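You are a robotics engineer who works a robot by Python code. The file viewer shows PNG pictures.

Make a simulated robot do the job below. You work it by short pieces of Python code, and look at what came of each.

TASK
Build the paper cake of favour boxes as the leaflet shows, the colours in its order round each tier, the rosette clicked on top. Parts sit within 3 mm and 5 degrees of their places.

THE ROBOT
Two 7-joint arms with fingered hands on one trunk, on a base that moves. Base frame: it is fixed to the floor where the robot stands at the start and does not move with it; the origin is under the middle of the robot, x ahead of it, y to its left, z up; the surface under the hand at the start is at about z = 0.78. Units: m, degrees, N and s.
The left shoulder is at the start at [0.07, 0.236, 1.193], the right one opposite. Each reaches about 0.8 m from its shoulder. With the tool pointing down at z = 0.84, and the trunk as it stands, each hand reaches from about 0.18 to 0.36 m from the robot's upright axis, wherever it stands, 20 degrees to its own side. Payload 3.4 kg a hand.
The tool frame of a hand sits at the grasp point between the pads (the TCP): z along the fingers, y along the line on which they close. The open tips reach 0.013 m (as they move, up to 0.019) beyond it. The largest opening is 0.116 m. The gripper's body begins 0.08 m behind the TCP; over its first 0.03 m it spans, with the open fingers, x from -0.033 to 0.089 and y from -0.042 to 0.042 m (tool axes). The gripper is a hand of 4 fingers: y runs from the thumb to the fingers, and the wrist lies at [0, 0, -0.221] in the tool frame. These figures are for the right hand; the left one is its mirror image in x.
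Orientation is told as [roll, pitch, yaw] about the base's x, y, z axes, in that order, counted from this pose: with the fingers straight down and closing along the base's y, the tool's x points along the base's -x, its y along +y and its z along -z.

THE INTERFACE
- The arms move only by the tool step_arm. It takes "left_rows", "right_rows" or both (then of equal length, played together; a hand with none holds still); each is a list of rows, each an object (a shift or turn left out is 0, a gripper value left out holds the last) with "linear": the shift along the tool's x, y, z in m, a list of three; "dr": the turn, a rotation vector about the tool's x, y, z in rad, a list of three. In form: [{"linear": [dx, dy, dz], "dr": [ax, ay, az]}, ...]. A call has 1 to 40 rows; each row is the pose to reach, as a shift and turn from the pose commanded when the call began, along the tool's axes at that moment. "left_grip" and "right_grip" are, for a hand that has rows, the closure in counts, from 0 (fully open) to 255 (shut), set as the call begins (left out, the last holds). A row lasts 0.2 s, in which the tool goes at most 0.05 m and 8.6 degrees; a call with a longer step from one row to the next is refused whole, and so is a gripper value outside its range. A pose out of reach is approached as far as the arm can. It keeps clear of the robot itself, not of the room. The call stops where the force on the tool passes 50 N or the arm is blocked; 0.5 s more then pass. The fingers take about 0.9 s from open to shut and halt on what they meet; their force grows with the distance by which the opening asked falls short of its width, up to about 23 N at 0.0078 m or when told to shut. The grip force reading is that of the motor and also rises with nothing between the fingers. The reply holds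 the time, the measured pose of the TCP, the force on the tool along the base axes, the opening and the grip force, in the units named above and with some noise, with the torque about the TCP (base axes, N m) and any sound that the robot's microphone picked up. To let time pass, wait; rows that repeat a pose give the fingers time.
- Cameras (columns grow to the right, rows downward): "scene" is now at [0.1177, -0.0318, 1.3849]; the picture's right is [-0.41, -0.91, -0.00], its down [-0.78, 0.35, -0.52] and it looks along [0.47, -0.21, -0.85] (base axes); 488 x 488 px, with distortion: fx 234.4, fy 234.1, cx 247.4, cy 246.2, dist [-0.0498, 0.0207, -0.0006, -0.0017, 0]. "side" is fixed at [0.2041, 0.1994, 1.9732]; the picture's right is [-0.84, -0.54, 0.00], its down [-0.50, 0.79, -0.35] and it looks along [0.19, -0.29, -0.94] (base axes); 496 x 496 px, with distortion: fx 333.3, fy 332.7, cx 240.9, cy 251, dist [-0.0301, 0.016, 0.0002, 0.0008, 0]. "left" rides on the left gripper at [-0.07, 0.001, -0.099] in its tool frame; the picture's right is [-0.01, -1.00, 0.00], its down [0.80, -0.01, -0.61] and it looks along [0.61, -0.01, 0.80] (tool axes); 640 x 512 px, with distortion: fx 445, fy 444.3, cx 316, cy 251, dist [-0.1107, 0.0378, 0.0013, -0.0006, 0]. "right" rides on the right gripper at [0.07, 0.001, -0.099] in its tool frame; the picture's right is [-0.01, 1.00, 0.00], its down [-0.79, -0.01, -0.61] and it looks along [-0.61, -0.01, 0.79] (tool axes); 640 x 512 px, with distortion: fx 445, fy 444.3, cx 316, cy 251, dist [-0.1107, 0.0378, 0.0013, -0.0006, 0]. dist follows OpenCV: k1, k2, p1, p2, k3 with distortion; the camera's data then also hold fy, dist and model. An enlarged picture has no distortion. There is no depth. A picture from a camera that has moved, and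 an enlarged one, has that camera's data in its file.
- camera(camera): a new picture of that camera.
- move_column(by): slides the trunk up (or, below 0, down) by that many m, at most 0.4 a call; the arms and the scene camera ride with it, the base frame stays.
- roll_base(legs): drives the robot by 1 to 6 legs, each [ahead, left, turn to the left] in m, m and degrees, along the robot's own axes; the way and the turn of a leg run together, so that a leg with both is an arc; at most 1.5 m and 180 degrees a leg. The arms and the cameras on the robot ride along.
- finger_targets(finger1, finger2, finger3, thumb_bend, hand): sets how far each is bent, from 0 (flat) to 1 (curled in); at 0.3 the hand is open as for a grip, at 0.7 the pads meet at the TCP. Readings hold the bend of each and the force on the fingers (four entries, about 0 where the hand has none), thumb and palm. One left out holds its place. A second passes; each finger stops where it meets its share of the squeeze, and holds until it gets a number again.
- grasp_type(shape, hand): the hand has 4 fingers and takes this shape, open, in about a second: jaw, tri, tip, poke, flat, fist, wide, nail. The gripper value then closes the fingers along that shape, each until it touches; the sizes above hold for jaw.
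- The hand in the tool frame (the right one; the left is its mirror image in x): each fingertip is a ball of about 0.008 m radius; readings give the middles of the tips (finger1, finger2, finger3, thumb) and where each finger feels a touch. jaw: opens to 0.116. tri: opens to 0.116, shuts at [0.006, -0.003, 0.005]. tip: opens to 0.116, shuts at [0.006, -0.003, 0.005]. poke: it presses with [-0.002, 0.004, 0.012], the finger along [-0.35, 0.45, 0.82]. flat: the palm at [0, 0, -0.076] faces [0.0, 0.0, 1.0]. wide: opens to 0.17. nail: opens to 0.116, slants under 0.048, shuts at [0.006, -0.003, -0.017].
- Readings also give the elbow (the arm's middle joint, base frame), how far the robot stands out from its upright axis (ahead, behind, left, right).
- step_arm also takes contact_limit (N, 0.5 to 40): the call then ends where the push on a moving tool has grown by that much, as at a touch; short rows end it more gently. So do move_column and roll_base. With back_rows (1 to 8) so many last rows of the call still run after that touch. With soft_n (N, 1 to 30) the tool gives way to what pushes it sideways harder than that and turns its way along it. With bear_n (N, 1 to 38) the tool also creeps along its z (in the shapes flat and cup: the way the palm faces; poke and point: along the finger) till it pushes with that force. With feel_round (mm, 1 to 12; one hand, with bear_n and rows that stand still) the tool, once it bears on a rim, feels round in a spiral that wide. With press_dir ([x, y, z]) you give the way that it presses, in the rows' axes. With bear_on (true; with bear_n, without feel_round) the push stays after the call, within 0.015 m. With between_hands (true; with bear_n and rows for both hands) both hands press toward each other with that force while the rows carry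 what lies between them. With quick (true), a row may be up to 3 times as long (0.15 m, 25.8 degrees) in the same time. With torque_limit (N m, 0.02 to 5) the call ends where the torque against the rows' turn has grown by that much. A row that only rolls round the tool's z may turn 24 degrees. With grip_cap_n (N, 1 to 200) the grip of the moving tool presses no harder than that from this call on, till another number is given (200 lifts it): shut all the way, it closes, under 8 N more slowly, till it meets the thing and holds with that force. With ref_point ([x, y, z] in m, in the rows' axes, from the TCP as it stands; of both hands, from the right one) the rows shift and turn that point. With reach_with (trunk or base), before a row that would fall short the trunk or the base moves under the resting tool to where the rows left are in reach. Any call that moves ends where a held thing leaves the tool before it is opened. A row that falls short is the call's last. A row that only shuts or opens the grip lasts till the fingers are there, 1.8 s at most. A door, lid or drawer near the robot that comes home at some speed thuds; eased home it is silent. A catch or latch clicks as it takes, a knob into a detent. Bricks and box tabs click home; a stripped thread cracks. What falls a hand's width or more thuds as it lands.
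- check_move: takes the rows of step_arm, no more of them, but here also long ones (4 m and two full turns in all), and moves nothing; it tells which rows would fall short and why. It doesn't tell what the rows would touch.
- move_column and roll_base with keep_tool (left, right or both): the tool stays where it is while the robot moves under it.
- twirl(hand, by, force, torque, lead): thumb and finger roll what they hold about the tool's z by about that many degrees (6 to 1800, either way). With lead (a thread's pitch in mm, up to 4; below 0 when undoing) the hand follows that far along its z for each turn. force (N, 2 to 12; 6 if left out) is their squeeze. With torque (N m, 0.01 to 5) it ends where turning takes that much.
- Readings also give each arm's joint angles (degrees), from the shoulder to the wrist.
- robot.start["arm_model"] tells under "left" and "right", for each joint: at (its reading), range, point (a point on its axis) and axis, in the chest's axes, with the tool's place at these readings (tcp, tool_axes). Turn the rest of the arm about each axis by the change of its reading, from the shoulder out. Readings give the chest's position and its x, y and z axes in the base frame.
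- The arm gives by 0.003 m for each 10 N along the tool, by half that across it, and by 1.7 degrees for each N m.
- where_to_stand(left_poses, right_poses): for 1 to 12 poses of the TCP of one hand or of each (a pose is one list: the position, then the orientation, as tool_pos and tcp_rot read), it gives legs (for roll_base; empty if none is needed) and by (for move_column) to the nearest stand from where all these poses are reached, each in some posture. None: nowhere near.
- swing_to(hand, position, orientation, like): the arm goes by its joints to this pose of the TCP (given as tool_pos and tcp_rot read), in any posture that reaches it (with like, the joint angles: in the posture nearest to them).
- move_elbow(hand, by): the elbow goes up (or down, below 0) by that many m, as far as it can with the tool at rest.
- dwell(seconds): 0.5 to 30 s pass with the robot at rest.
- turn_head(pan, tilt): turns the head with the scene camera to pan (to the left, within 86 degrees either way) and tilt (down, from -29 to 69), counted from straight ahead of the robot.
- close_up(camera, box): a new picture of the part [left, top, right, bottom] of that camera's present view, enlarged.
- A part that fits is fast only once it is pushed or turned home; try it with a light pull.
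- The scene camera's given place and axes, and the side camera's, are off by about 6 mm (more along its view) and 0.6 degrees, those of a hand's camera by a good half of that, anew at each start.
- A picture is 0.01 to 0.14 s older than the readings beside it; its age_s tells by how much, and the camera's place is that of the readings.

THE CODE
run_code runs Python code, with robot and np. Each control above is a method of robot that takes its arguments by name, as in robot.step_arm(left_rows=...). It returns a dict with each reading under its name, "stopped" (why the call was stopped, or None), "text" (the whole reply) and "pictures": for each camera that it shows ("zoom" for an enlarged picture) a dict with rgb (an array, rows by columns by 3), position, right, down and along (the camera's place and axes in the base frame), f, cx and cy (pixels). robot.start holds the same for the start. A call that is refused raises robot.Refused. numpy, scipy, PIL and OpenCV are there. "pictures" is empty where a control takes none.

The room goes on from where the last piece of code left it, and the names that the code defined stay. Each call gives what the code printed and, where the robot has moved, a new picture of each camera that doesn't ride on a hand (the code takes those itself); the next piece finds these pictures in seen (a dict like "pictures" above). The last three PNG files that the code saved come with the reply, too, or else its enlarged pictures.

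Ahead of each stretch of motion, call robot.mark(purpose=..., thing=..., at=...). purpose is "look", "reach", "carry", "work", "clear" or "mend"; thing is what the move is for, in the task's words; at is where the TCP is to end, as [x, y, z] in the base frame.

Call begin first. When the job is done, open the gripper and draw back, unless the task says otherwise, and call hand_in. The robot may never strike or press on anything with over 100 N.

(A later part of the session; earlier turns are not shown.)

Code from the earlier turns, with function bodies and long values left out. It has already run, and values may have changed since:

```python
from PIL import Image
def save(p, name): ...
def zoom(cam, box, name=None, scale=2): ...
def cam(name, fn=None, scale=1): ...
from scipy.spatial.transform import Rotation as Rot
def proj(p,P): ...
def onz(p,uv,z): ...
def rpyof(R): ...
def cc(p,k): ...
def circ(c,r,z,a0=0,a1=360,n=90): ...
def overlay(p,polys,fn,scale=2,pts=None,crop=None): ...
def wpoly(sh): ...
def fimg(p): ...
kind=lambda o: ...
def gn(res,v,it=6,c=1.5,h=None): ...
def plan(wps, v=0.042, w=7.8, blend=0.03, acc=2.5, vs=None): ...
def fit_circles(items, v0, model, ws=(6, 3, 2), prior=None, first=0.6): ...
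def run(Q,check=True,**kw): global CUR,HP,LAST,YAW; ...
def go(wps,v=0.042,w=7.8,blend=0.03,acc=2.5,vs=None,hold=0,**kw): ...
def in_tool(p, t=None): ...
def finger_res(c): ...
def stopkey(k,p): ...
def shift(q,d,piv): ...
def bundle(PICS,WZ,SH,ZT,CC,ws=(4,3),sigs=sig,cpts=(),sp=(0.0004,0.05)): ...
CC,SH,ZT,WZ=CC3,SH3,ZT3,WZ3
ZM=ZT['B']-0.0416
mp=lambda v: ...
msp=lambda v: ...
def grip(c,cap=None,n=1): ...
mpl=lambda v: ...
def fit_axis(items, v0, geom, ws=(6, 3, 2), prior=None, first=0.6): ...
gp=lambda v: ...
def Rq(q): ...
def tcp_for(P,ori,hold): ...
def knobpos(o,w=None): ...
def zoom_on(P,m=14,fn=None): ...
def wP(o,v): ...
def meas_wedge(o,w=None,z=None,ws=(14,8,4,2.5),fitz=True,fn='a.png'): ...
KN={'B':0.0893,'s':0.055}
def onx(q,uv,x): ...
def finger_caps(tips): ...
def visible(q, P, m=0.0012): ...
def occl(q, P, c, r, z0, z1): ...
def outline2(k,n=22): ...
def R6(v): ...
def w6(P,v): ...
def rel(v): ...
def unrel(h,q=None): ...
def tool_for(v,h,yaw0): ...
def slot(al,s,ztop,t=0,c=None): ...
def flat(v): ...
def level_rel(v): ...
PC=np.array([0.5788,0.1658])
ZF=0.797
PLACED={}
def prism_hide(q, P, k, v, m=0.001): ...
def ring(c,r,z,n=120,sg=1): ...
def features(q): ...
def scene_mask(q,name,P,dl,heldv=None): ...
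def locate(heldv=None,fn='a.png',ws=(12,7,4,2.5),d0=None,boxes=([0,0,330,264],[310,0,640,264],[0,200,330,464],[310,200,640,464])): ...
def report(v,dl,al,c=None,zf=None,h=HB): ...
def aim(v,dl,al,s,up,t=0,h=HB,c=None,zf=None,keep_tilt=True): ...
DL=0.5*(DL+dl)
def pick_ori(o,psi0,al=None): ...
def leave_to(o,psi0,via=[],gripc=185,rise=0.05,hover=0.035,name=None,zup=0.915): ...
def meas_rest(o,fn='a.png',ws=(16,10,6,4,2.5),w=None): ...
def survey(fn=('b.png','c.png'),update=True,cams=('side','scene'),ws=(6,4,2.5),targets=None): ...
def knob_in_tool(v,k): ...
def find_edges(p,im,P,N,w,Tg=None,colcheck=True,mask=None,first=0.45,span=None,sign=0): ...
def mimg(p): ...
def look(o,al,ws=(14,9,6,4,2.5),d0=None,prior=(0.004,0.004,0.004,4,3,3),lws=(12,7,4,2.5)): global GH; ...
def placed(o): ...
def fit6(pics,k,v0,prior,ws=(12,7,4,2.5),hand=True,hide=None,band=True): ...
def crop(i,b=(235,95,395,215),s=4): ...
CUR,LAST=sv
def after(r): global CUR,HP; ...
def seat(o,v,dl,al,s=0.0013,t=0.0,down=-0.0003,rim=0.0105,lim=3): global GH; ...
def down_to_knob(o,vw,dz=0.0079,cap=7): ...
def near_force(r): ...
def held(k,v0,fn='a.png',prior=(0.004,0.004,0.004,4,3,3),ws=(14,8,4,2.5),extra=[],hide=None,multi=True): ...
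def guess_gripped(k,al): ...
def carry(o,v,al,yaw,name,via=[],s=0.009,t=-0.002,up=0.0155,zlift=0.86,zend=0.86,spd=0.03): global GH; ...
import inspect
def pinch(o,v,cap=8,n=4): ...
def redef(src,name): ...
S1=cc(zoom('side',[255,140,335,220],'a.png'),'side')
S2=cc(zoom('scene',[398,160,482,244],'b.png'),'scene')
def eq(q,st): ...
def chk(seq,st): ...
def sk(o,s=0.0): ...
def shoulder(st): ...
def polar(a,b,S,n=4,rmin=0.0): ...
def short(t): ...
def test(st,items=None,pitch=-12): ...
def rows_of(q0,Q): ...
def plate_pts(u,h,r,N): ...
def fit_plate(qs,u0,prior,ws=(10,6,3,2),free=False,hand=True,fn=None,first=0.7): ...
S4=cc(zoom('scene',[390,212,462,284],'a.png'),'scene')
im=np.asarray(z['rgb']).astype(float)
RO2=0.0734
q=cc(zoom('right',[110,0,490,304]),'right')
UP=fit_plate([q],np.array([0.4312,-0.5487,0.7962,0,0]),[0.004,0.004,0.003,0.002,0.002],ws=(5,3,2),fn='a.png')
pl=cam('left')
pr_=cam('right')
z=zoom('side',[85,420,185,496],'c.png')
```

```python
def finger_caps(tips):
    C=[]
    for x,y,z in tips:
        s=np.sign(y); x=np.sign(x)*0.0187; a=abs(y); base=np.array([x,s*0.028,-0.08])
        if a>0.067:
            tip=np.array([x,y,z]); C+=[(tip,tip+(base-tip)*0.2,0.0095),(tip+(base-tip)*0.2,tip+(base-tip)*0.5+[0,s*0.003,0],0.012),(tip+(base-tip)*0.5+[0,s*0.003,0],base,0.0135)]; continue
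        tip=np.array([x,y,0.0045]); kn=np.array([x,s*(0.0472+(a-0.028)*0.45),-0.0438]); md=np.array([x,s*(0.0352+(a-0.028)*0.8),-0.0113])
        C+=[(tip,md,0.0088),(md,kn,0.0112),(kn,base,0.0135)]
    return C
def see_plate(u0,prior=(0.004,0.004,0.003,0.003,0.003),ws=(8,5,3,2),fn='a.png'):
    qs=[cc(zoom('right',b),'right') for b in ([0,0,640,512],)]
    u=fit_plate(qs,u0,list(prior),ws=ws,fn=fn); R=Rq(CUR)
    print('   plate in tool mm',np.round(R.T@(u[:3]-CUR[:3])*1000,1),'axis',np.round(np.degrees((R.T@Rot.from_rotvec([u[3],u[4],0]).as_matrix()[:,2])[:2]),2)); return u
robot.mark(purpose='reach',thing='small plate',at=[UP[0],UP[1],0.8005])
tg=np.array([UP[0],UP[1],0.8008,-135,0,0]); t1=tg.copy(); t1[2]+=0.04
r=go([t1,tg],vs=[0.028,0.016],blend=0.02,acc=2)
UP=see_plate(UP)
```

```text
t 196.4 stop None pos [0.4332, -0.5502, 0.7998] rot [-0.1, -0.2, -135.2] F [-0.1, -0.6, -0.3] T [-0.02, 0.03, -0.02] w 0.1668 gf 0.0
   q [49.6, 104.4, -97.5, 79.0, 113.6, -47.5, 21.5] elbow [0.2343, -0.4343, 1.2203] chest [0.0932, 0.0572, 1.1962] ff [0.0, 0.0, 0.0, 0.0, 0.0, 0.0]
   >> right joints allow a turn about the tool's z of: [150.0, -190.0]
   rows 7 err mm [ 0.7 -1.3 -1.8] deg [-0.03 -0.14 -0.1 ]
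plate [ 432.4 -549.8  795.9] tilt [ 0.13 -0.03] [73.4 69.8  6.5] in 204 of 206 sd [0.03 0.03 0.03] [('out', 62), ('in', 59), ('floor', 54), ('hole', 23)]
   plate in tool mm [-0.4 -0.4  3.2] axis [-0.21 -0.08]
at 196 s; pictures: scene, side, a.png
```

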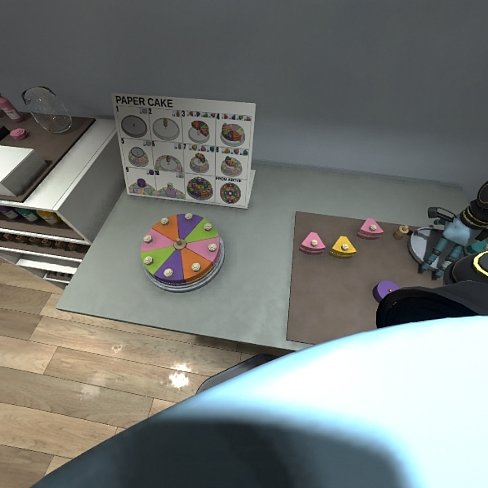

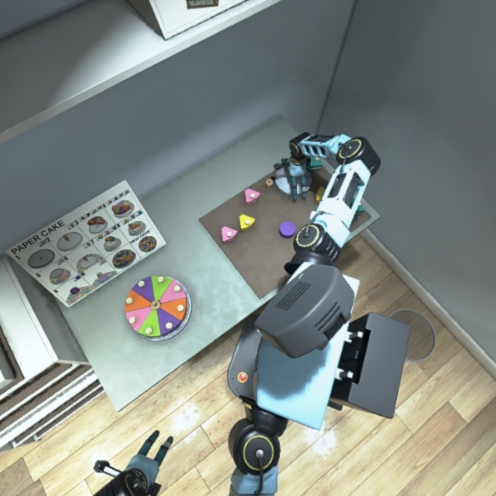

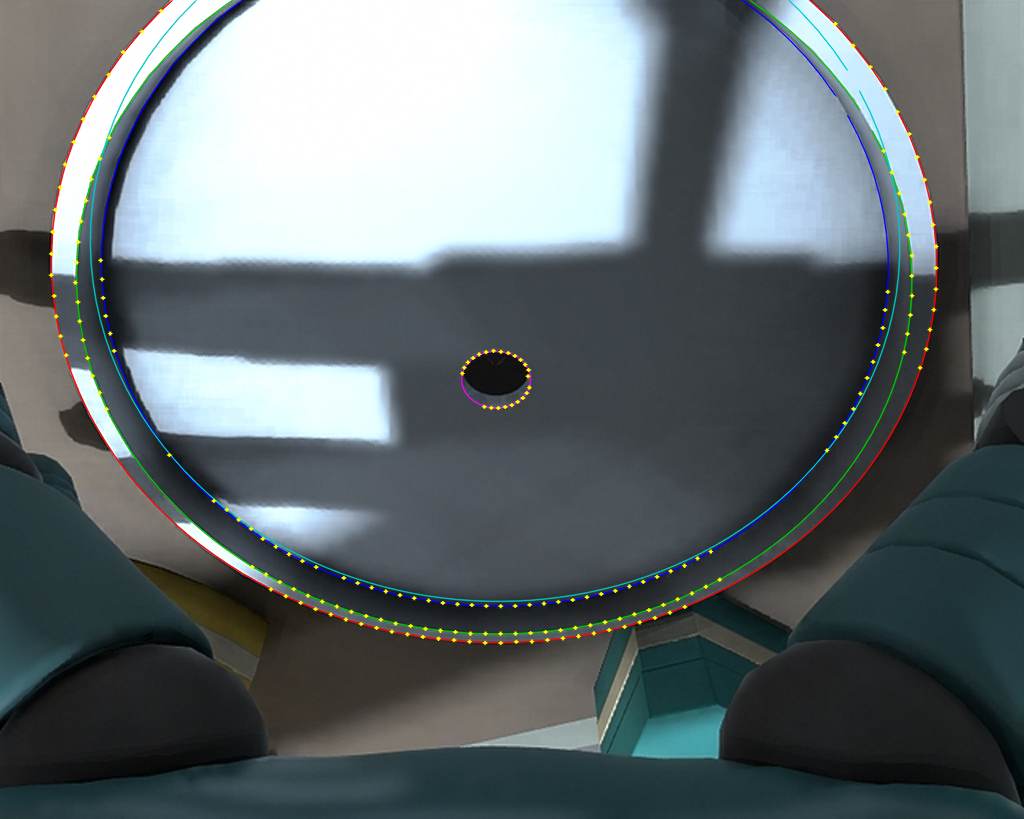

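```python
r=grip(255,10,3); print(r['right_bend'])
UP=see_plate(UP,ws=(6,3,2))
```

```text
t 198.4 stop None pos [0.4334, -0.5496, 0.8018] rot [-0.2, -0.2, -135.2] F [-1.1, 0.6, 2.7] T [0.02, 0.05, -0.05] w 0.1429 gf 10.1
   q [49.6, 104.5, -97.4, 79.0, 113.6, -47.7, 21.5] elbow [0.2316, -0.4323, 1.2214] chest [0.0932, 0.0578, 1.1954] ff [8.2, 8.9, 8.7, 0.1, 9.4, 0.0]
   >> right joints allow a turn about the tool's z of: [150.0, -190.0]
    right_touch: [[0.0169, 0.0703, -0.0072], [-0.0172, 0.0716, -0.0074], [-0.0172, -0.0699, -0.0065], [0.0164, -0.0709, -0.0069]]
   tips [[0.0193, 0.0781, -0.0032], [-0.0193, 0.0788, -0.0022], [-0.0199, -0.0778, -0.0016], [0.0193, -0.077, -0.0033]]
[0.17, 0.16, 0.18, 0.32]
plate [ 433.3 -549.4  794.9] tilt [ 0.36 -0.35] [73.4 69.8  6.5] in 77 of 97 sd [0.1  0.05 0.13] [('out', 39), ('in', 9), ('floor', 24), ('hole', 17)]
   plate in tool mm [-0.1 -0.1  6.4] axis [-0.68 -0.19]
at 198 s; pictures: scene, side, a.png
```

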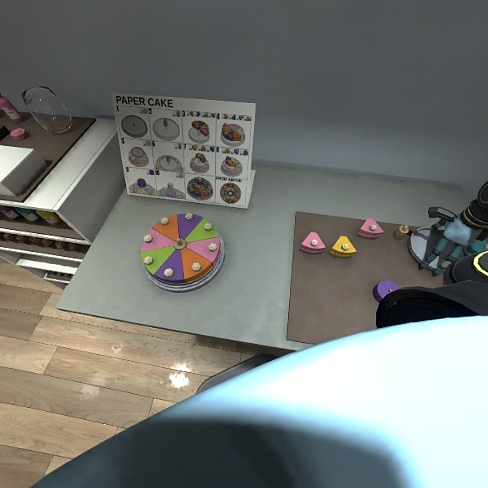

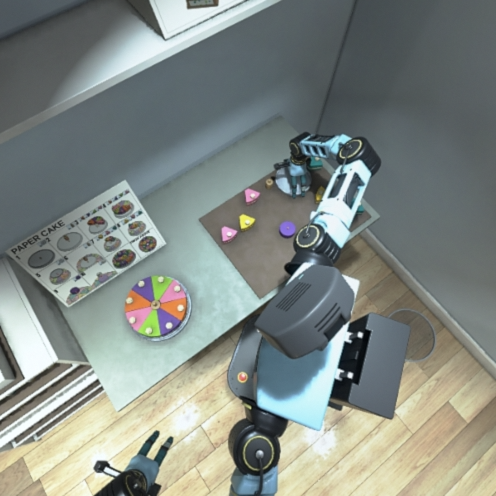

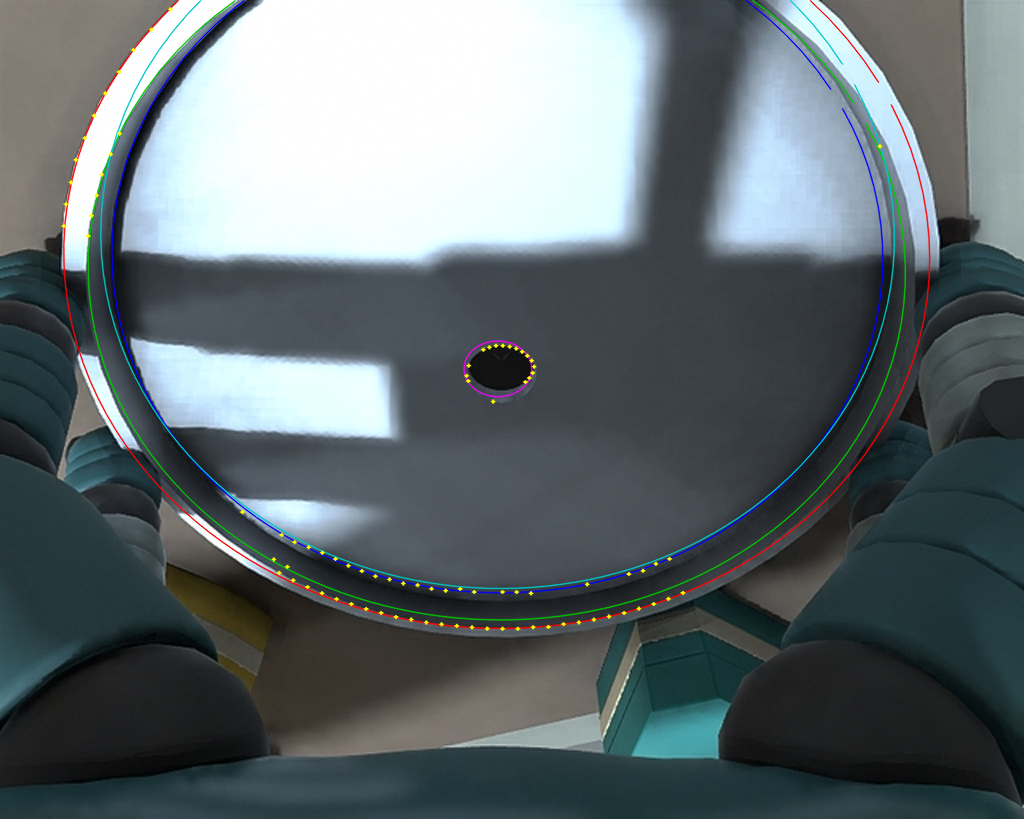

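```python
src=inspect.getsource(fit_plate).replace("first=0.7):","first=0.7,quiet=False):").replace("    print('plate'","    if quiet: return u[:5],int((np.abs(r)<2).sum())\n    print('plate'")
redef(src,'fit_plate')
def see_plate(pt,fn='a.png',prior=(0.002,0.002,0.002,0.02,0.02),dzs=(-1.5,0,1.5,3)):
    # pt: the plate's underside centre in the tool frame
    q=cc(zoom('right',[0,0,640,512]),'right'); R=Rq(CUR); fs=[]; ax=-R[:,2]
    for dz in dzs:
        for dy in (-1,0,1):
            u=np.r_[CUR[:3]+R@(np.array(pt)+[0,dy*1e-3,dz*1e-3]),-ax[1],ax[0]]
            try: fs.append(fit_plate([q],u,list(prior),ws=(3.4,3,2),quiet=True))
            except ValueError: pass
    u=fit_plate([q],max(fs,key=lambda f:f[1])[0],list(prior),ws=(2.5,2),fn=fn); pt=R.T@(u[:3]-CUR[:3])
    print('   plate in tool mm',np.round(pt*1000,1),'axis',np.round(np.degrees((R.T@Rot.from_rotvec([u[3],u[4],0]).as_matrix()[:,2])[:2]),2)); return u[:5],pt
UP,PT=see_plate([-0.0004,0,0.0035])
```

```text
plate [ 433.8 -549.9  796.8] tilt [0.05 0.07] [73.4 69.8  6.5] in 148 of 151 sd [0.03 0.03 0.05] [('out', 47), ('in', 41), ('floor', 32), ('hole', 23)]
   plate in tool mm [-0.1  0.6  4.5] axis [-0.17 -0.12]
at 198 s; pictures: a.png
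```

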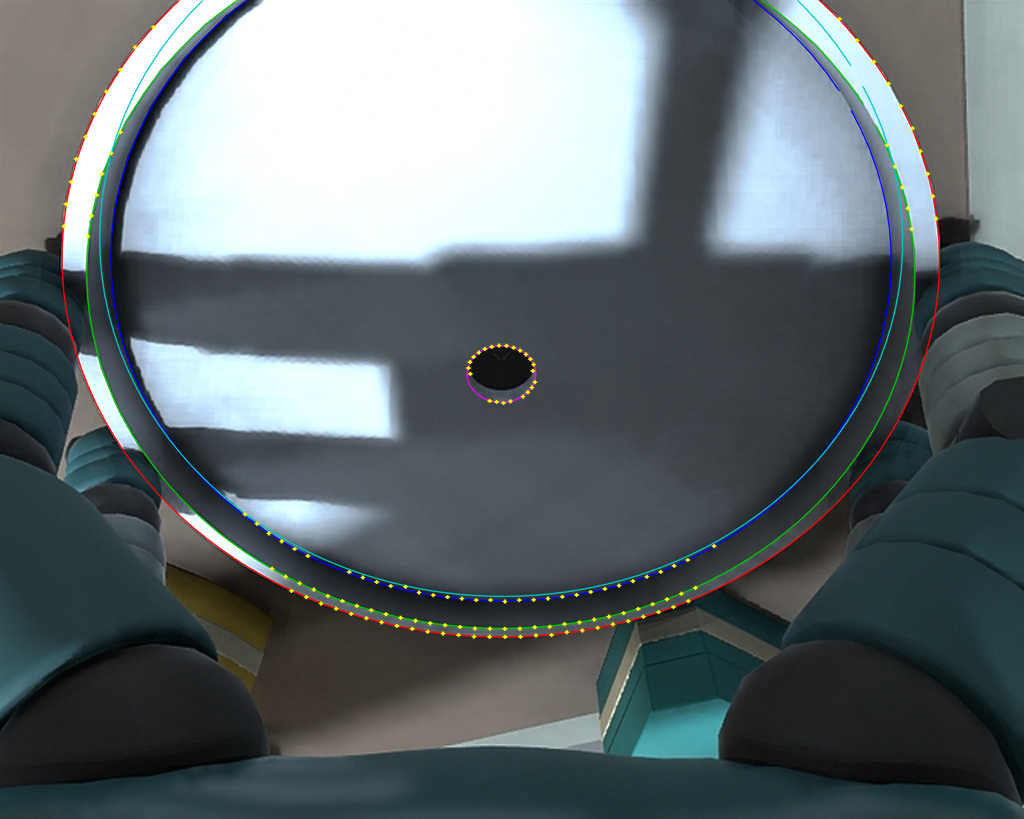

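```python
robot.mark(purpose='carry',thing='small plate',at=[PC[0],PC[1],0.845])
l=CUR.copy(); l[2]+=0.016
r=go([l],v=0.008,acc=1.5); print(r['right_fingertips'])
UP,PT=see_plate(PT,dzs=(-1,0,1.5,3,4.5))
```

```text
t 199.5 stop None pos [0.4317, -0.5499, 0.815] rot [-0.1, -0.2, -135.1] F [0.2, -0.5, -0.3] T [0.01, 0.0, 0.0] w 0.1434 gf 10.4
   q [49.6, 106.8, -95.4, 81.2, 112.3, -49.4, 22.4] elbow [0.2265, -0.4335, 1.2295] chest [0.0941, 0.056, 1.1958] ff [8.1, 8.8, 8.0, 0.1, 9.0, 0.0]
   >> right joints allow a turn about the tool's z of: [150.0, -190.0]
    right_touch: [[0.0172, 0.0709, -0.0064], [-0.0173, 0.0718, -0.0064], [-0.0177, -0.0703, -0.006], [0.0165, -0.0712, -0.006]]
   rows 4 err mm [-0.7  0.2 -2.4] deg [ 0.06  0.02 -0.03]
[[0.0193, 0.0781, -0.0032], [-0.0193, 0.0788, -0.0022], [-0.0184, -0.0771, -0.0026], [0.0193, -0.077, -0.0033]]
plate [ 433.2 -549.7  810. ] tilt [ 0.26 -0.24] [73.4 69.8  6.5] in 153 of 156 sd [0.03 0.03 0.05] [('out', 48), ('in', 42), ('floor', 29), ('hole', 29)]
   plate in tool mm [-0.   0.6  4.9] axis [-0.56 -0.16]
at 199 s; pictures: scene, side, a.png
```

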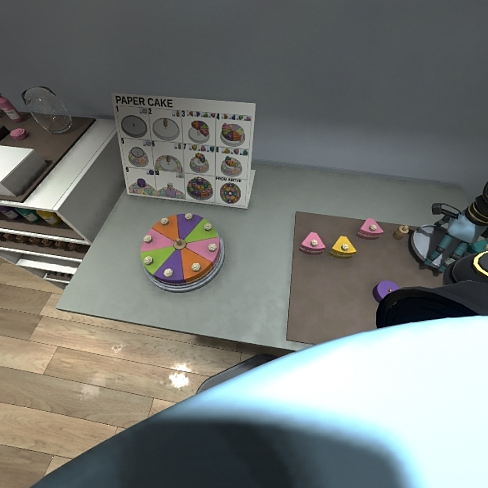

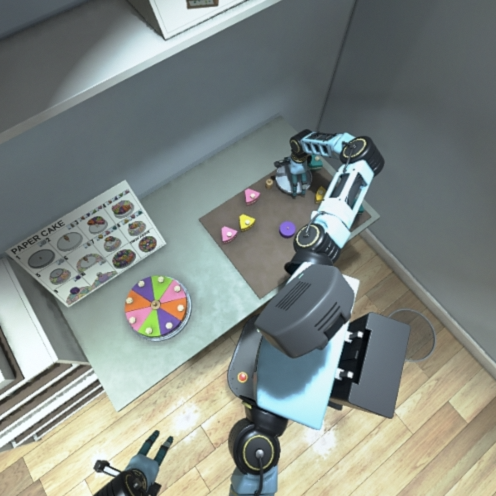

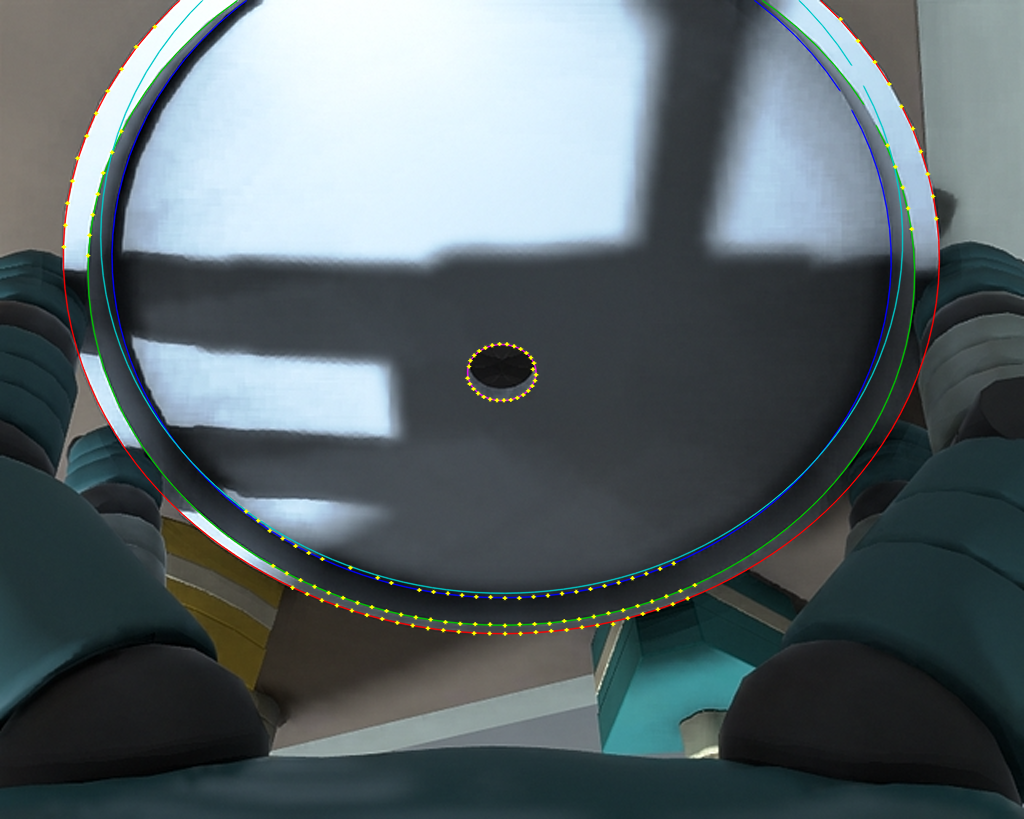

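```python
r=robot.dwell(seconds=1.0); after(r)
UP,PT=see_plate(PT,dzs=(0,1.5),fn=None)
```

```text
t 200.5 stop None pos [0.4316, -0.5499, 0.8151] rot [-0.1, -0.2, -135.2] F [0.1, 0.1, -1.4] T [-0.03, 0.03, -0.04] w 0.1434 gf 9.9
   q [49.6, 106.8, -95.4, 81.2, 112.4, -49.5, 22.4] elbow [0.2265, -0.4335, 1.2295] chest [0.094, 0.0561, 1.1958] ff [8.1, 8.7, 7.9, 0.0, 9.0, 0.1]
    right_touch: [[0.0171, 0.0714, -0.007], [-0.0176, 0.0723, -0.0057], [-0.0167, -0.0703, -0.0068], [0.0159, -0.0709, -0.0058]]
plate [ 433.2 -549.7  810.2] tilt [ 0.27 -0.21] [73.4 69.8  6.5] in 153 of 158 sd [0.03 0.03 0.05] [('out', 48), ('in', 42), ('floor', 31), ('hole', 29)]
   plate in tool mm [-0.   0.6  4.9] axis [-0.54 -0.16]
at 200 s; pictures: scene, side, 915_zoom.png
```

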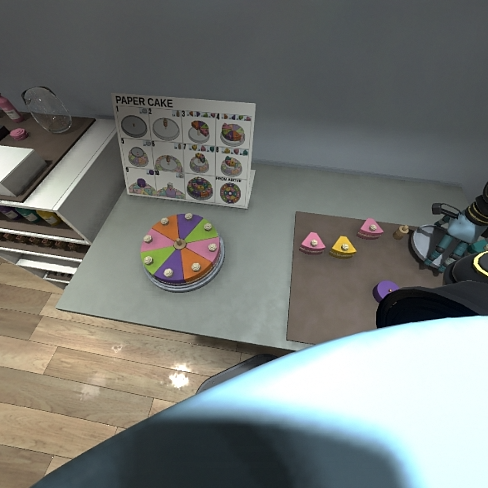

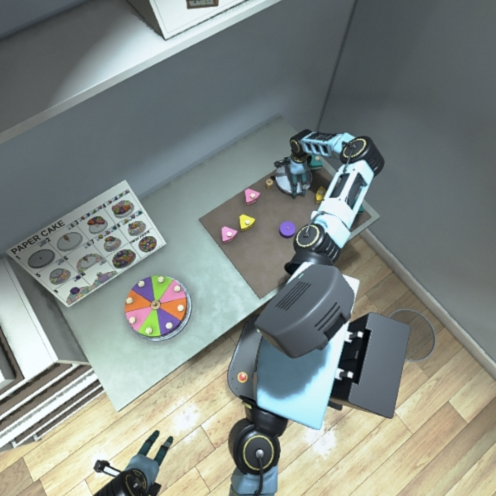

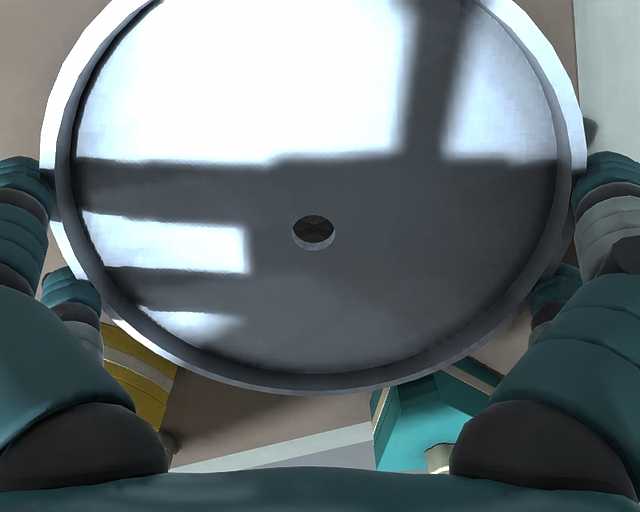

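```python
S5=cc(zoom('side',[140,284,172,316]),'side'); S6=cc(zoom('scene',[164,226,196,258]),'scene')
l=CUR.copy(); l[2]=0.875
hov=tcp_for([PC[0]+DL[0],PC[1]+DL[1],0.8725],[-110.7,0,0.4],PT); u=hov.copy(); u[2]=0.897
robot.mark(purpose='carry',thing='small plate',at=[PC[0],PC[1],0.845])
r=go([l,u,hov],vs=[0.02,0.036,0.014],w=6,blend=0.025,acc=3)
UP,PT=see_plate(PT,dzs=(0,1.5))
z=zoom('side',[115,265,205,355],'b.png'); z=zoom('scene',[130,195,240,305],'c.png')
```

```text
t 207.3 stop None pos [0.5806, 0.1655, 0.878] rot [0.3, 0.5, -110.8] F [0.7, -0.3, 0.7] T [0.04, -0.01, 0.0] w 0.1429 gf 10.0
   q [65.7, 8.4, -73.4, 73.5, 62.8, -93.9, 93.1] elbow [0.4613, -0.12, 1.0907] chest [0.0932, 0.0595, 1.1942] ff [7.2, 9.2, 7.3, 0.1, 9.2, 0.0]
   >> right joints allow a turn about the tool's z of: [100.0, -260.0]
    right_touch: [[0.0167, 0.0708, -0.0051], [-0.0166, 0.0718, -0.0046], [-0.0169, -0.0698, -0.0052], [0.0175, -0.0709, -0.0054]]
   rows 27 err mm [ 0.2 -0.9 -0. ] deg [-0.14  0.32  0.19]
plate [580.3 164.5 871.1] tilt [ 0.49 -0.45] [73.4 69.8  6.5] in 132 of 134 sd [0.03 0.03 0.05] [('out', 43), ('in', 44), ('floor', 10), ('hole', 29)]
   plate in tool mm [0.  0.6 6.3] axis [-0.03  0.07]
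at 207 s; pictures: scene, side, a.png, b.png, c.png
```

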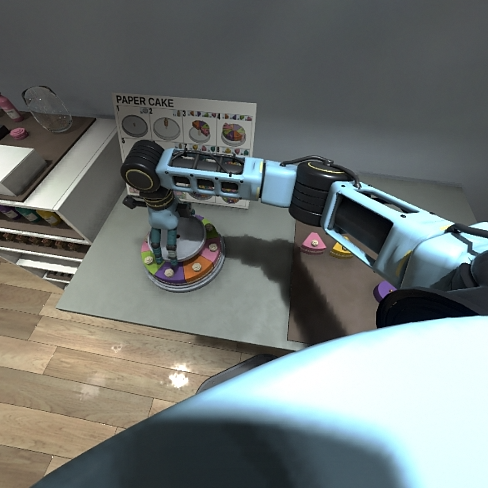

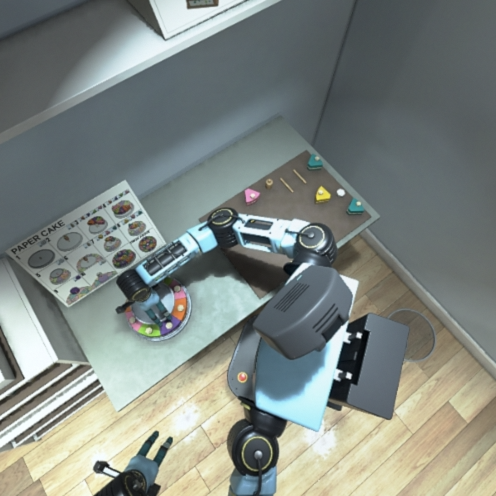

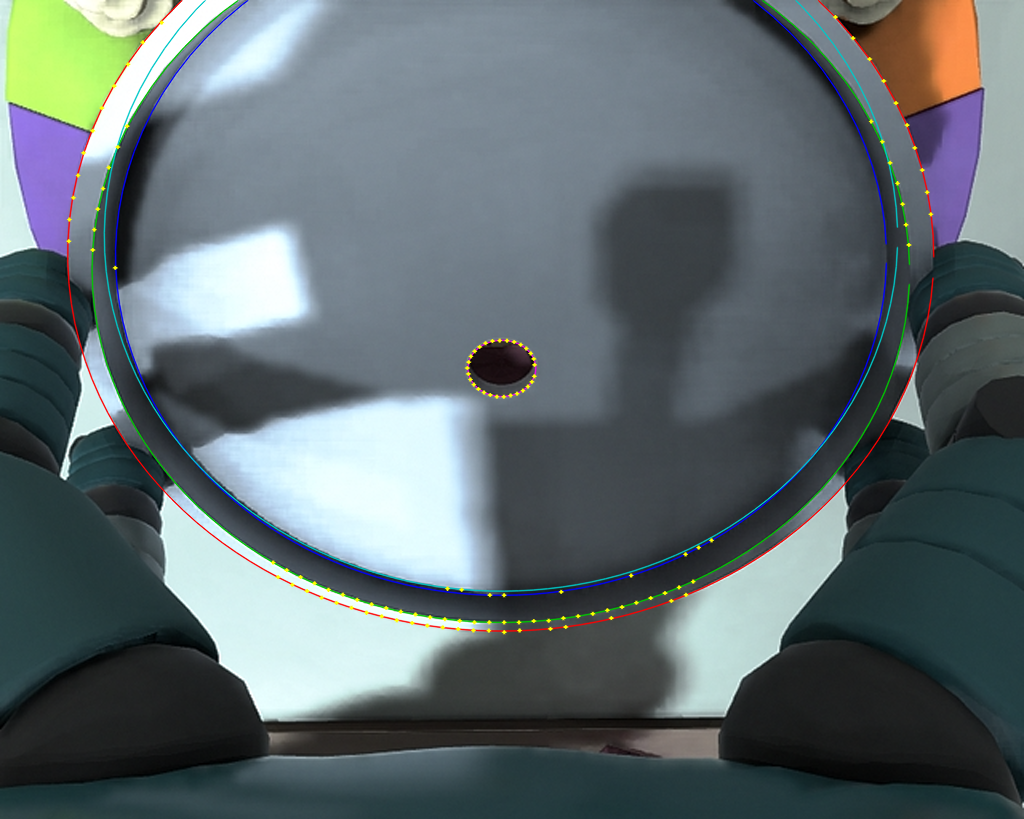

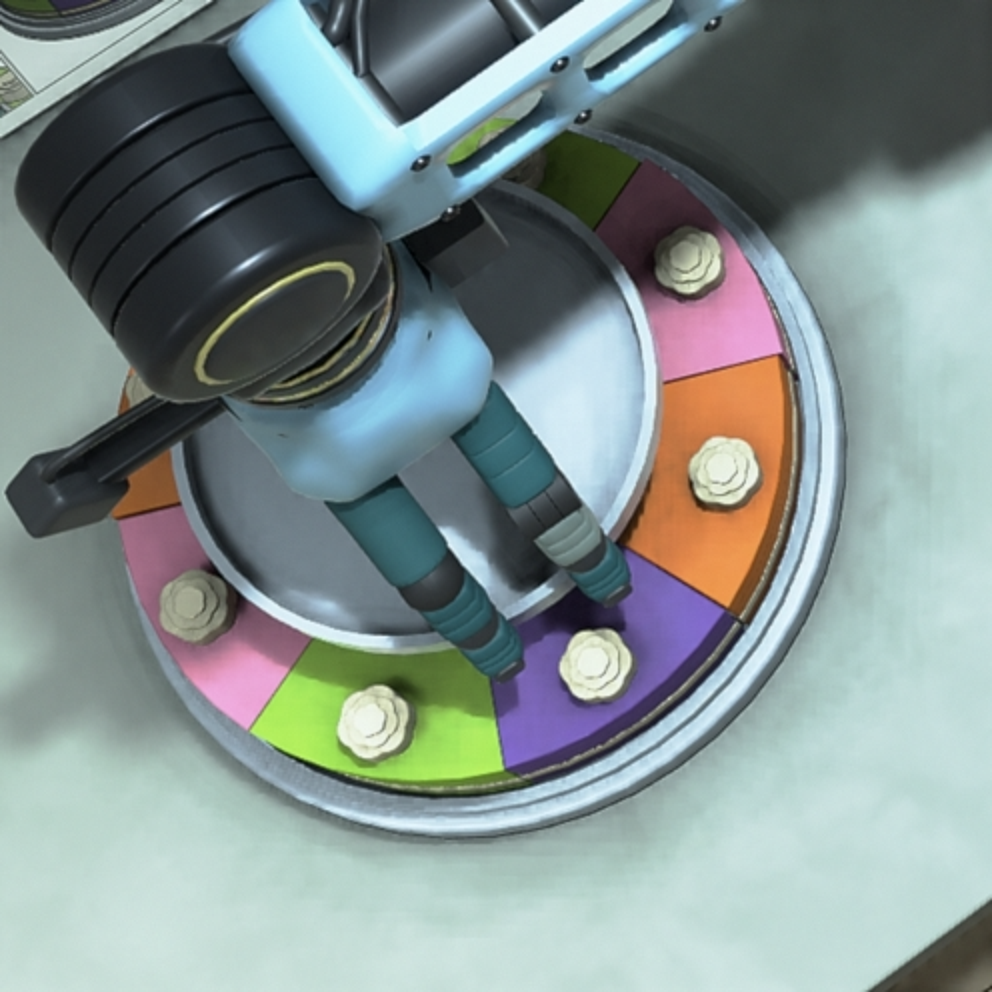

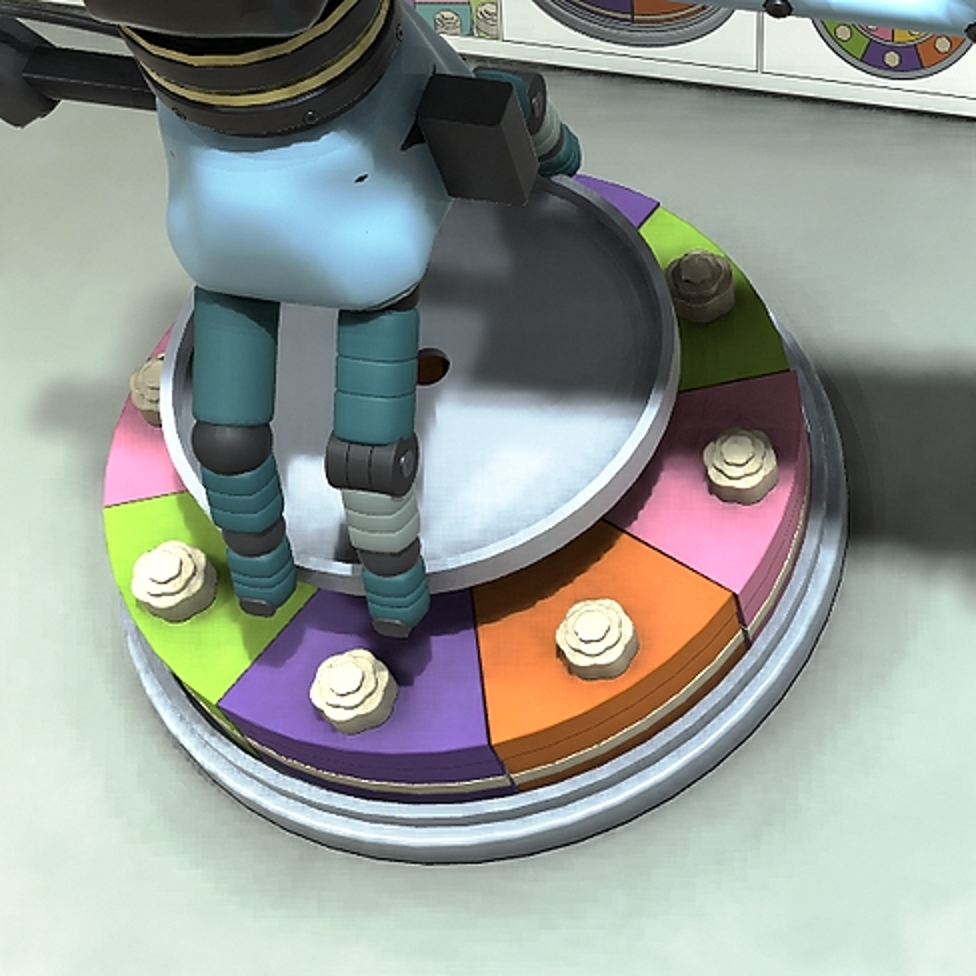

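```python
def disc_hide(q,P,c,r,z):
    o=q['position']; D=P-o; t=(z-o[2])/D[:,2]; return (t<1)&(np.linalg.norm(o[:2]+D[:,:2]*t[:,None]-c[:2],axis=1)<r)
def locate_w(qs,hide,d0,pr=(0.003,0.003,0.002),ws=(8,5,3,2),hand=True,fn=None,rot=0.1,names=None,first=0.4):
    u=np.r_[d0,0,0,0]; u0=u.copy(); piv=np.r_[PC,0.84]; mv=lambda P,u:(P-piv)@Rot.from_rotvec(u[3:]).as_matrix().T+piv+u[:3]
    for w in ws:
        M=[]
        for q in qs:
            for o,v in PLACED.items():
                if names and o not in names: continue
                k=kind(o); P,N=outline2(k,30); outer=np.arange(len(P))>=len(P)-30; P=w6(P,v); N=N@R6(v).T; Pw=mv(P,u)
                D=q['position']-Pw; fac=(D*N).sum(1)/np.linalg.norm(D,axis=1)
                m=~hide(q,Pw)&(((Pw-q['position'])@q['along'])>0.03)
                if hand: m&=visible(q,Pw,0.002)
                for o2,v2 in PLACED.items():
                    v2=v2.copy(); v2[:3]+=u[:3]; m&=~occl(q,Pw,w6(np.array([[KN[kind(o2)],0,0]]),v2)[0],0.013 if kind(o2)=='B' else 0.0105,v2[2],v2[2]+0.016)
                    if kind(o2)=='s' and k=='B': m&=~prism_hide(q,Pw,'s',v2,0.001)
                if m.sum()<3: continue
                e,n,ok=find_edges(q,fimg(q),Pw,N,w,colcheck=False,first=first,mask=m)
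                if ok.sum()>=3: M.append((q,o,P[ok],e[ok],n[ok]))
        def res(u):
            r=np.concatenate([((proj(q,mv(P,u))-e)*n).sum(1)/0.7 for q,o,P,e,n in M]); return np.r_[r,(u-u0)/np.r_[pr,np.radians([rot]*3)]],len(r)
        u,r,cov=gn(res,u,c=max(1,w/2.5))
    print('cake shift mm',np.round(u[:3]*1000,2),'deg',np.round(np.degrees(u[3:]),2),'sd',np.round(np.sqrt(np.diag(cov))[:3]*1000,2),'in',int((np.abs(r)<2).sum()),'of',len(r))
    if fn: overlay(qs[0],[mv(w6(wpoly(SH[kind(o)]),v),u) for o,v in PLACED.items()],fn,scale=1.6,pts=np.vstack([m[3] for m in M if m[0] is qs[0]]))
    return u[:3]
hid=lambda q,P: disc_hide(q,P,UP,RO2+0.002,UP[2]+0.012)|disc_hide(q,P,UP,RO2+0.002,UP[2])
qs=[cc(zoom('right',b),'right') for b in ([0,0,640,512],[0,0,200,160],[440,0,640,160])]
dl=locate_w(qs,hid,DL,fn='a.png',ws=(10,6,4,2.5)); print('hole - plate centre mm',np.round((UP[:3]-dl-[*PC,ZF+0.0433])*1000,1))
# peg relative to the wedges
for q in (S5,S6):
    d=q['position'][:2]-PC; az=np.degrees(np.arctan2(d[1],d[0]))
    dq=locate_w([q],lambda q,P:occl(q,P,np.r_[PC,0],0.0175,ZF+0.04,ZF+0.0435)|occl(q,P,np.r_[PC,0],0.008,ZF+0.044,ZF+0.066),np.zeros(3),pr=(0.003,0.003,1e-5),hand=False,ws=(8,5,3),rot=0.001)
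    model=lambda v:[(v[0],v[1],ZF+0.0433,0.0164),(v[0],v[1],ZF+0.0433,0.006)]
    f=fit_circles([(q,0,az-130,az+130,1),(q,1,az-60,az+60,1)],PC+dq[:2],model,ws=(8,4,3),prior=[0.003,0.003],first=0.5); print('post - PC mm',np.round((f[0]-dq[:2]-PC)*1000,2),f[1:4])
```

```text
cake shift mm [ 0.73  0.35 -0.6 ] deg [ 0.03 -0.07  0.02] sd [0.09 0.04 0.05] in 74 of 85
hole - plate centre mm [ 0.8 -1.6 31.4]
cake shift mm [-0.57  0.37 -0.  ] deg [-0.  0.  0.] sd [0.02 0.01 0.01] in 273 of 273
post - PC mm [ 0.14 -0.2 ] (67, 78, 0.2581273214505305)
cake shift mm [ 0.22  0.2  -0.  ] deg [-0.  0.  0.] sd [0.02 0.01 0.01] in 191 of 198
post - PC mm [-0.06 -0.37] (70, 78, 0.27869479005971953)
at 207 s; pictures: a.png
```

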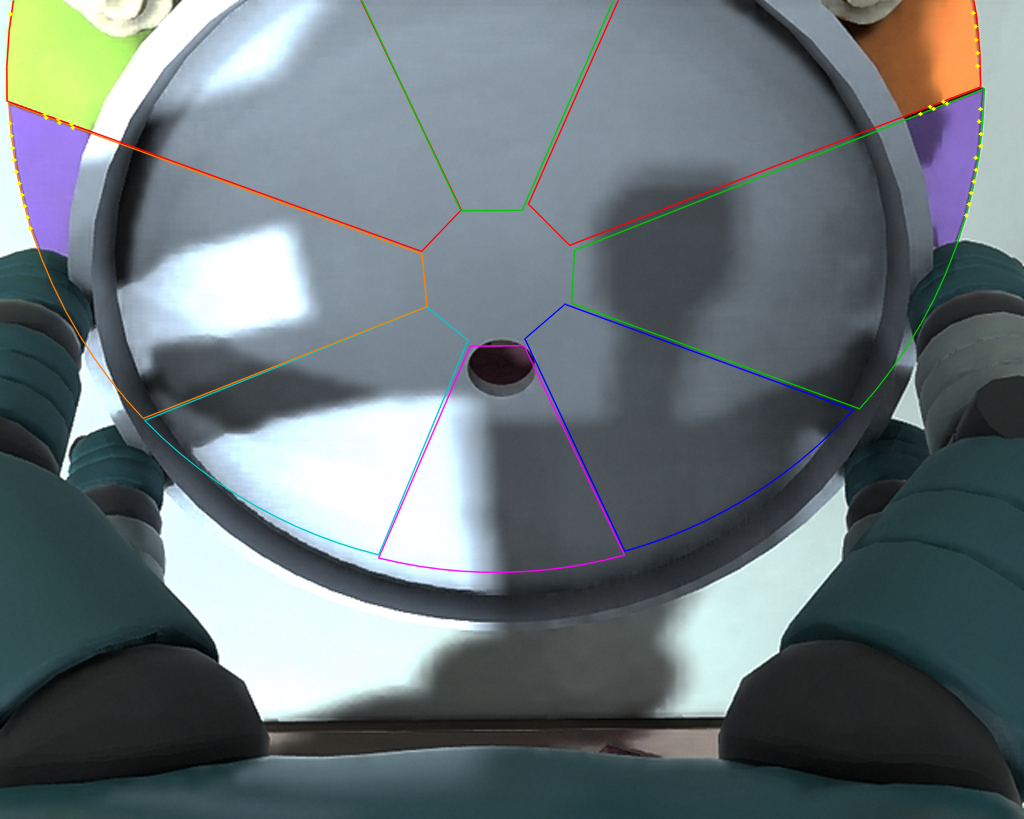

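```python
POSTC=PC+[0.0,-0.0003]
Rp=Rot.from_rotvec([UP[3],UP[4],0]).as_matrix(); Rt=Rp.T@Rq(CUR); e=rpyof(Rt); ori=[CUR[3],e[0],e[1]]; print(ori)
a=tcp_for(np.r_[POSTC,ZF+0.0433+0.0245]+dl,ori,PT); b=tcp_for(np.r_[POSTC,ZF+0.0433-0.001]+dl,ori,PT)
Q=np.vstack([plan([CUR,a],v=0.0035,w=1,acc=1),plan([a,b],v=0.004,acc=1)])
r=run(Q,contact_limit=3.5)
UP,PT=see_plate(PT,dzs=(-1.5,0,1.5))
hid=lambda q,P: disc_hide(q,P,UP,RO2+0.002,UP[2]+0.012)|disc_hide(q,P,UP,RO2+0.002,UP[2])
print('hole - post top mm',np.round((UP[:3]-dl-[*POSTC,ZF+0.0433])*1000,1))
z=zoom('scene',[130,195,240,305],'c.png')
```

```text
[np.float64(-110.83977918456895), np.float64(0.07395389237456558), np.float64(-0.028388208701037258)]
t 210.1 stop None pos [0.5799, 0.1671, 0.8468] rot [-0.1, -0.4, -110.8] F [0.1, 0.2, -0.6] T [0.0, 0.0, -0.03] w 0.1427 gf 10.0
   q [64.1, 6.9, -76.1, 69.1, 62.4, -90.2, 91.7] elbow [0.4537, -0.1145, 1.0804] chest [0.0932, 0.0595, 1.1946] ff [7.1, 9.2, 7.3, 0.0, 9.4, 0.1]
   >> right joints allow a turn about the tool's z of: [100.0, -260.0]
    right_touch: [[0.0174, 0.071, -0.0056], [-0.0172, 0.072, -0.0049], [-0.0169, -0.0704, -0.0052], [0.0174, -0.0714, -0.0047]]
   rows 12 err mm [ 0.1 -0.7  1.3] deg [ 0.02 -0.18 -0.33]
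plate [579.6 165.2 839.9] tilt [-0.1   0.22] [73.4 69.8  6.5] in 127 of 133 sd [0.03 0.04 0.05] [('out', 50), ('in', 43), ('floor', 10), ('hole', 22)]
   plate in tool mm [0.1 0.7 6.3] axis [-0.18  0.07]
hole - post top mm [ 0.1 -0.6  0.2]
at 210 s; pictures: scene, side, a.png, c.png
```

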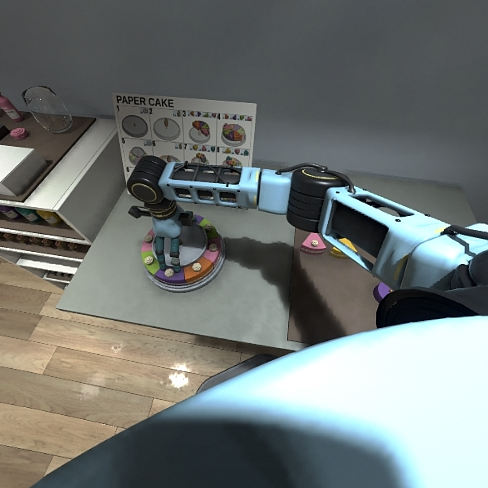

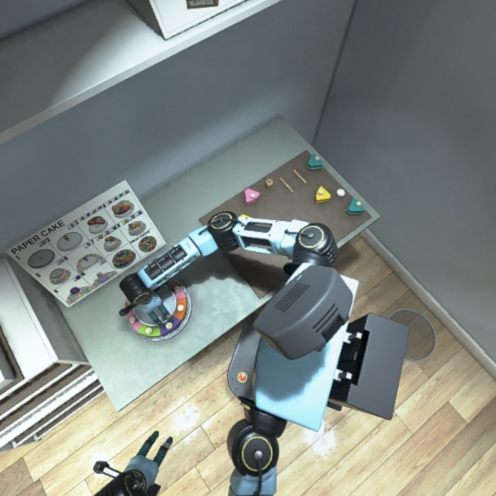

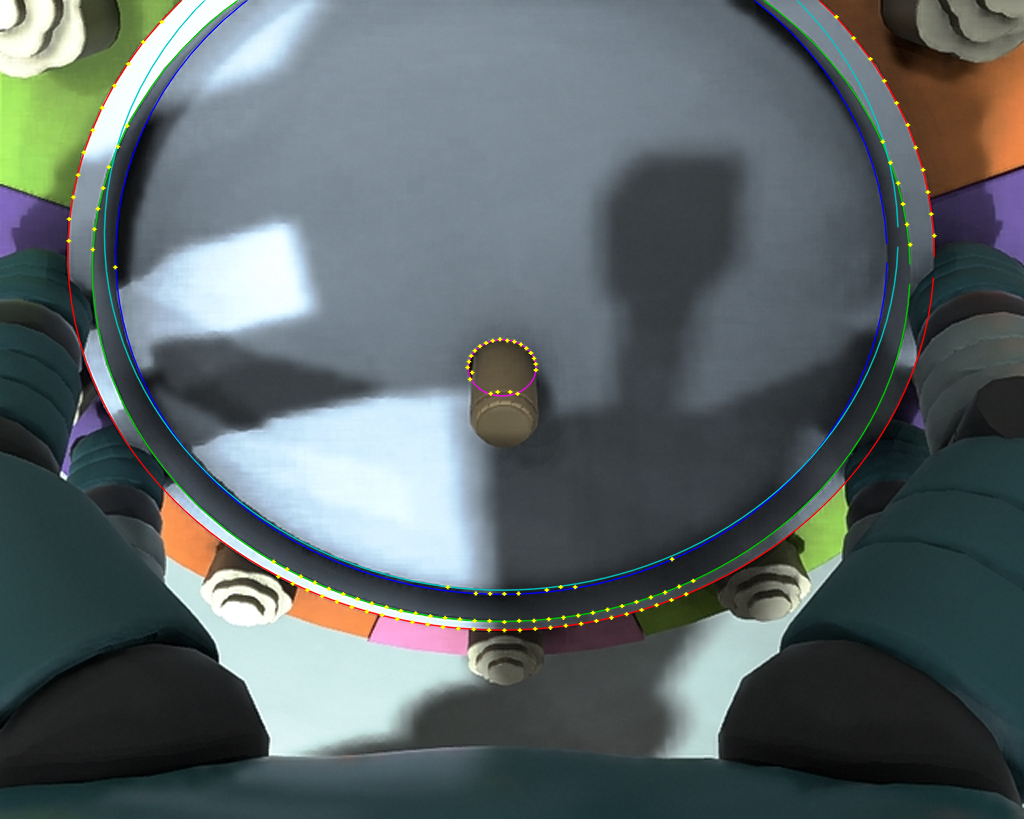

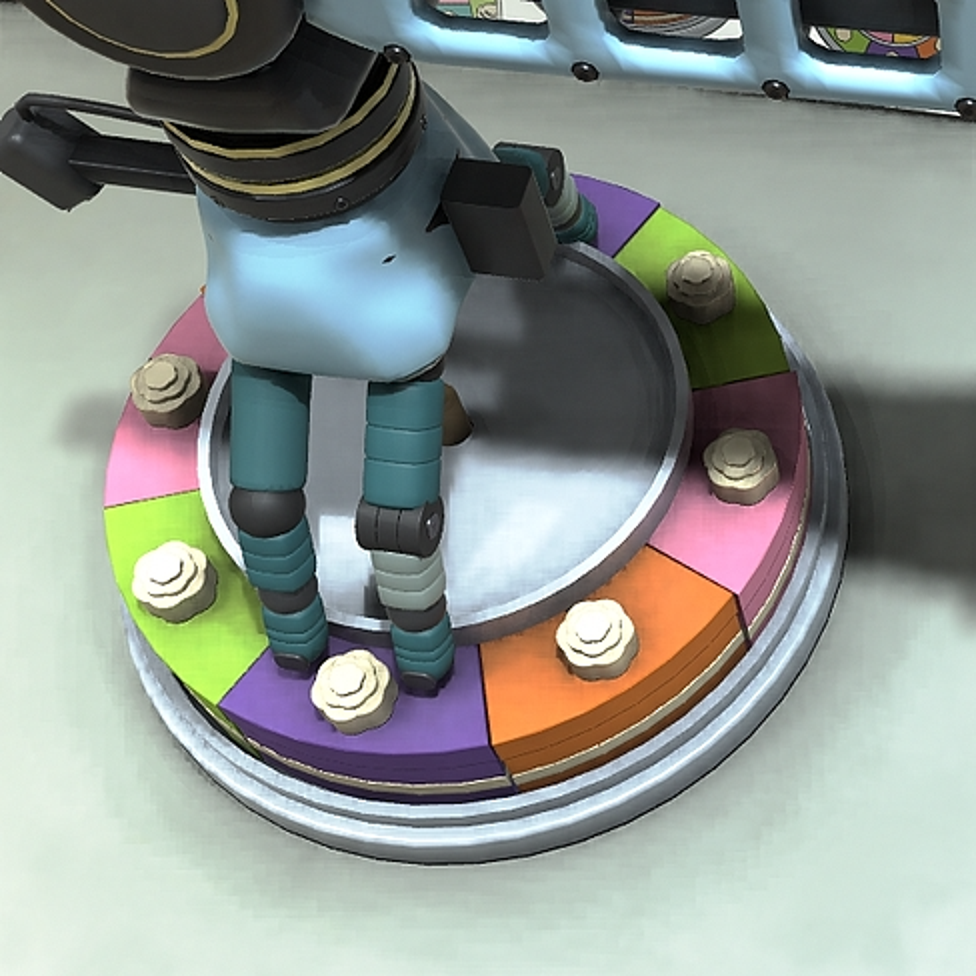

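```python
q=cc(zoom('right',[275,195,355,295]),'right'); d=q['position'][:2]-PC; az=np.degrees(np.arctan2(d[1],d[0]))
model=lambda v:[(v[0],v[1],v[2]-0.0013,0.006),(v[0],v[1],v[2],0.0047),(v[0],v[1],UP[2]+0.004,0.006)]
f=fit_circles([(q,0,az+90,az+270,1),(q,2,az-50,az+50,1)],np.r_[UP[:2],UP[2]+0.022],model,ws=(10,5,3),prior=[0.0003,0.0003,0.003],first=0.5); print('peg top above plate underside',(f[0][2]-UP[2])*1000,f[0][:2]-UP[:2],f[1:4])
overlay(q,[circ(c[:2],c[3],c[2]) for c in model(f[0])],'a.png',scale=1.5)
# small post from the fixed cameras
S7=cc(zoom('side',[261,174,278,191]),'side'); c0=onz(S1,np.array([[178/2,517/2]]),ZM+0.038)[0]; print(c0)
items=[]
for q in (S7,S4,S2):
    d=q['position'][:2]-c0[:2]; az=np.degrees(np.arctan2(d[1],d[0])); items+=[(q,0,az-130,az+130,1),(q,1,az-75,az+75,1),(q,2,az+90,az+270,1)]
model=lambda v:[(v[0],v[1],v[2]+v[3],v[4]),(v[0],v[1],v[2],v[4]),(v[0],v[1],v[2]+v[3]+v[5]-0.0012,v[6])]
f=fit_circles(items,np.array([c0[0],c0[1],ZM,0.038,0.0133,0.014,0.006]),model,ws=(8,5,3,2),prior=[0.005,0.005,0.002,0.003,0.002,0.003,0.001],first=0.5); print(np.round(f[0]*1000,2),f[1:4]); SPO=f[0]
overlay(S4,[circ(c[:2],c[3],c[2]) for c in model(f[0])],'b.png',scale=5,crop=[0,70,160,210]); overlay(S7,[circ(c[:2],c[3],c[2]) for c in model(f[0])],'c.png',scale=1.5)
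```

```text
peg top above plate underside 21.981667603738543 [0.0003 0.0004] (26, 44, 0.8541974292211686)
[ 0.5031 -0.474   0.8265]
[ 502.56 -473.    789.31   36.53   13.41   15.42    4.77] (325, 360, 0.3954108936356078)
at 210 s; pictures: a.png, b.png, c.png
```

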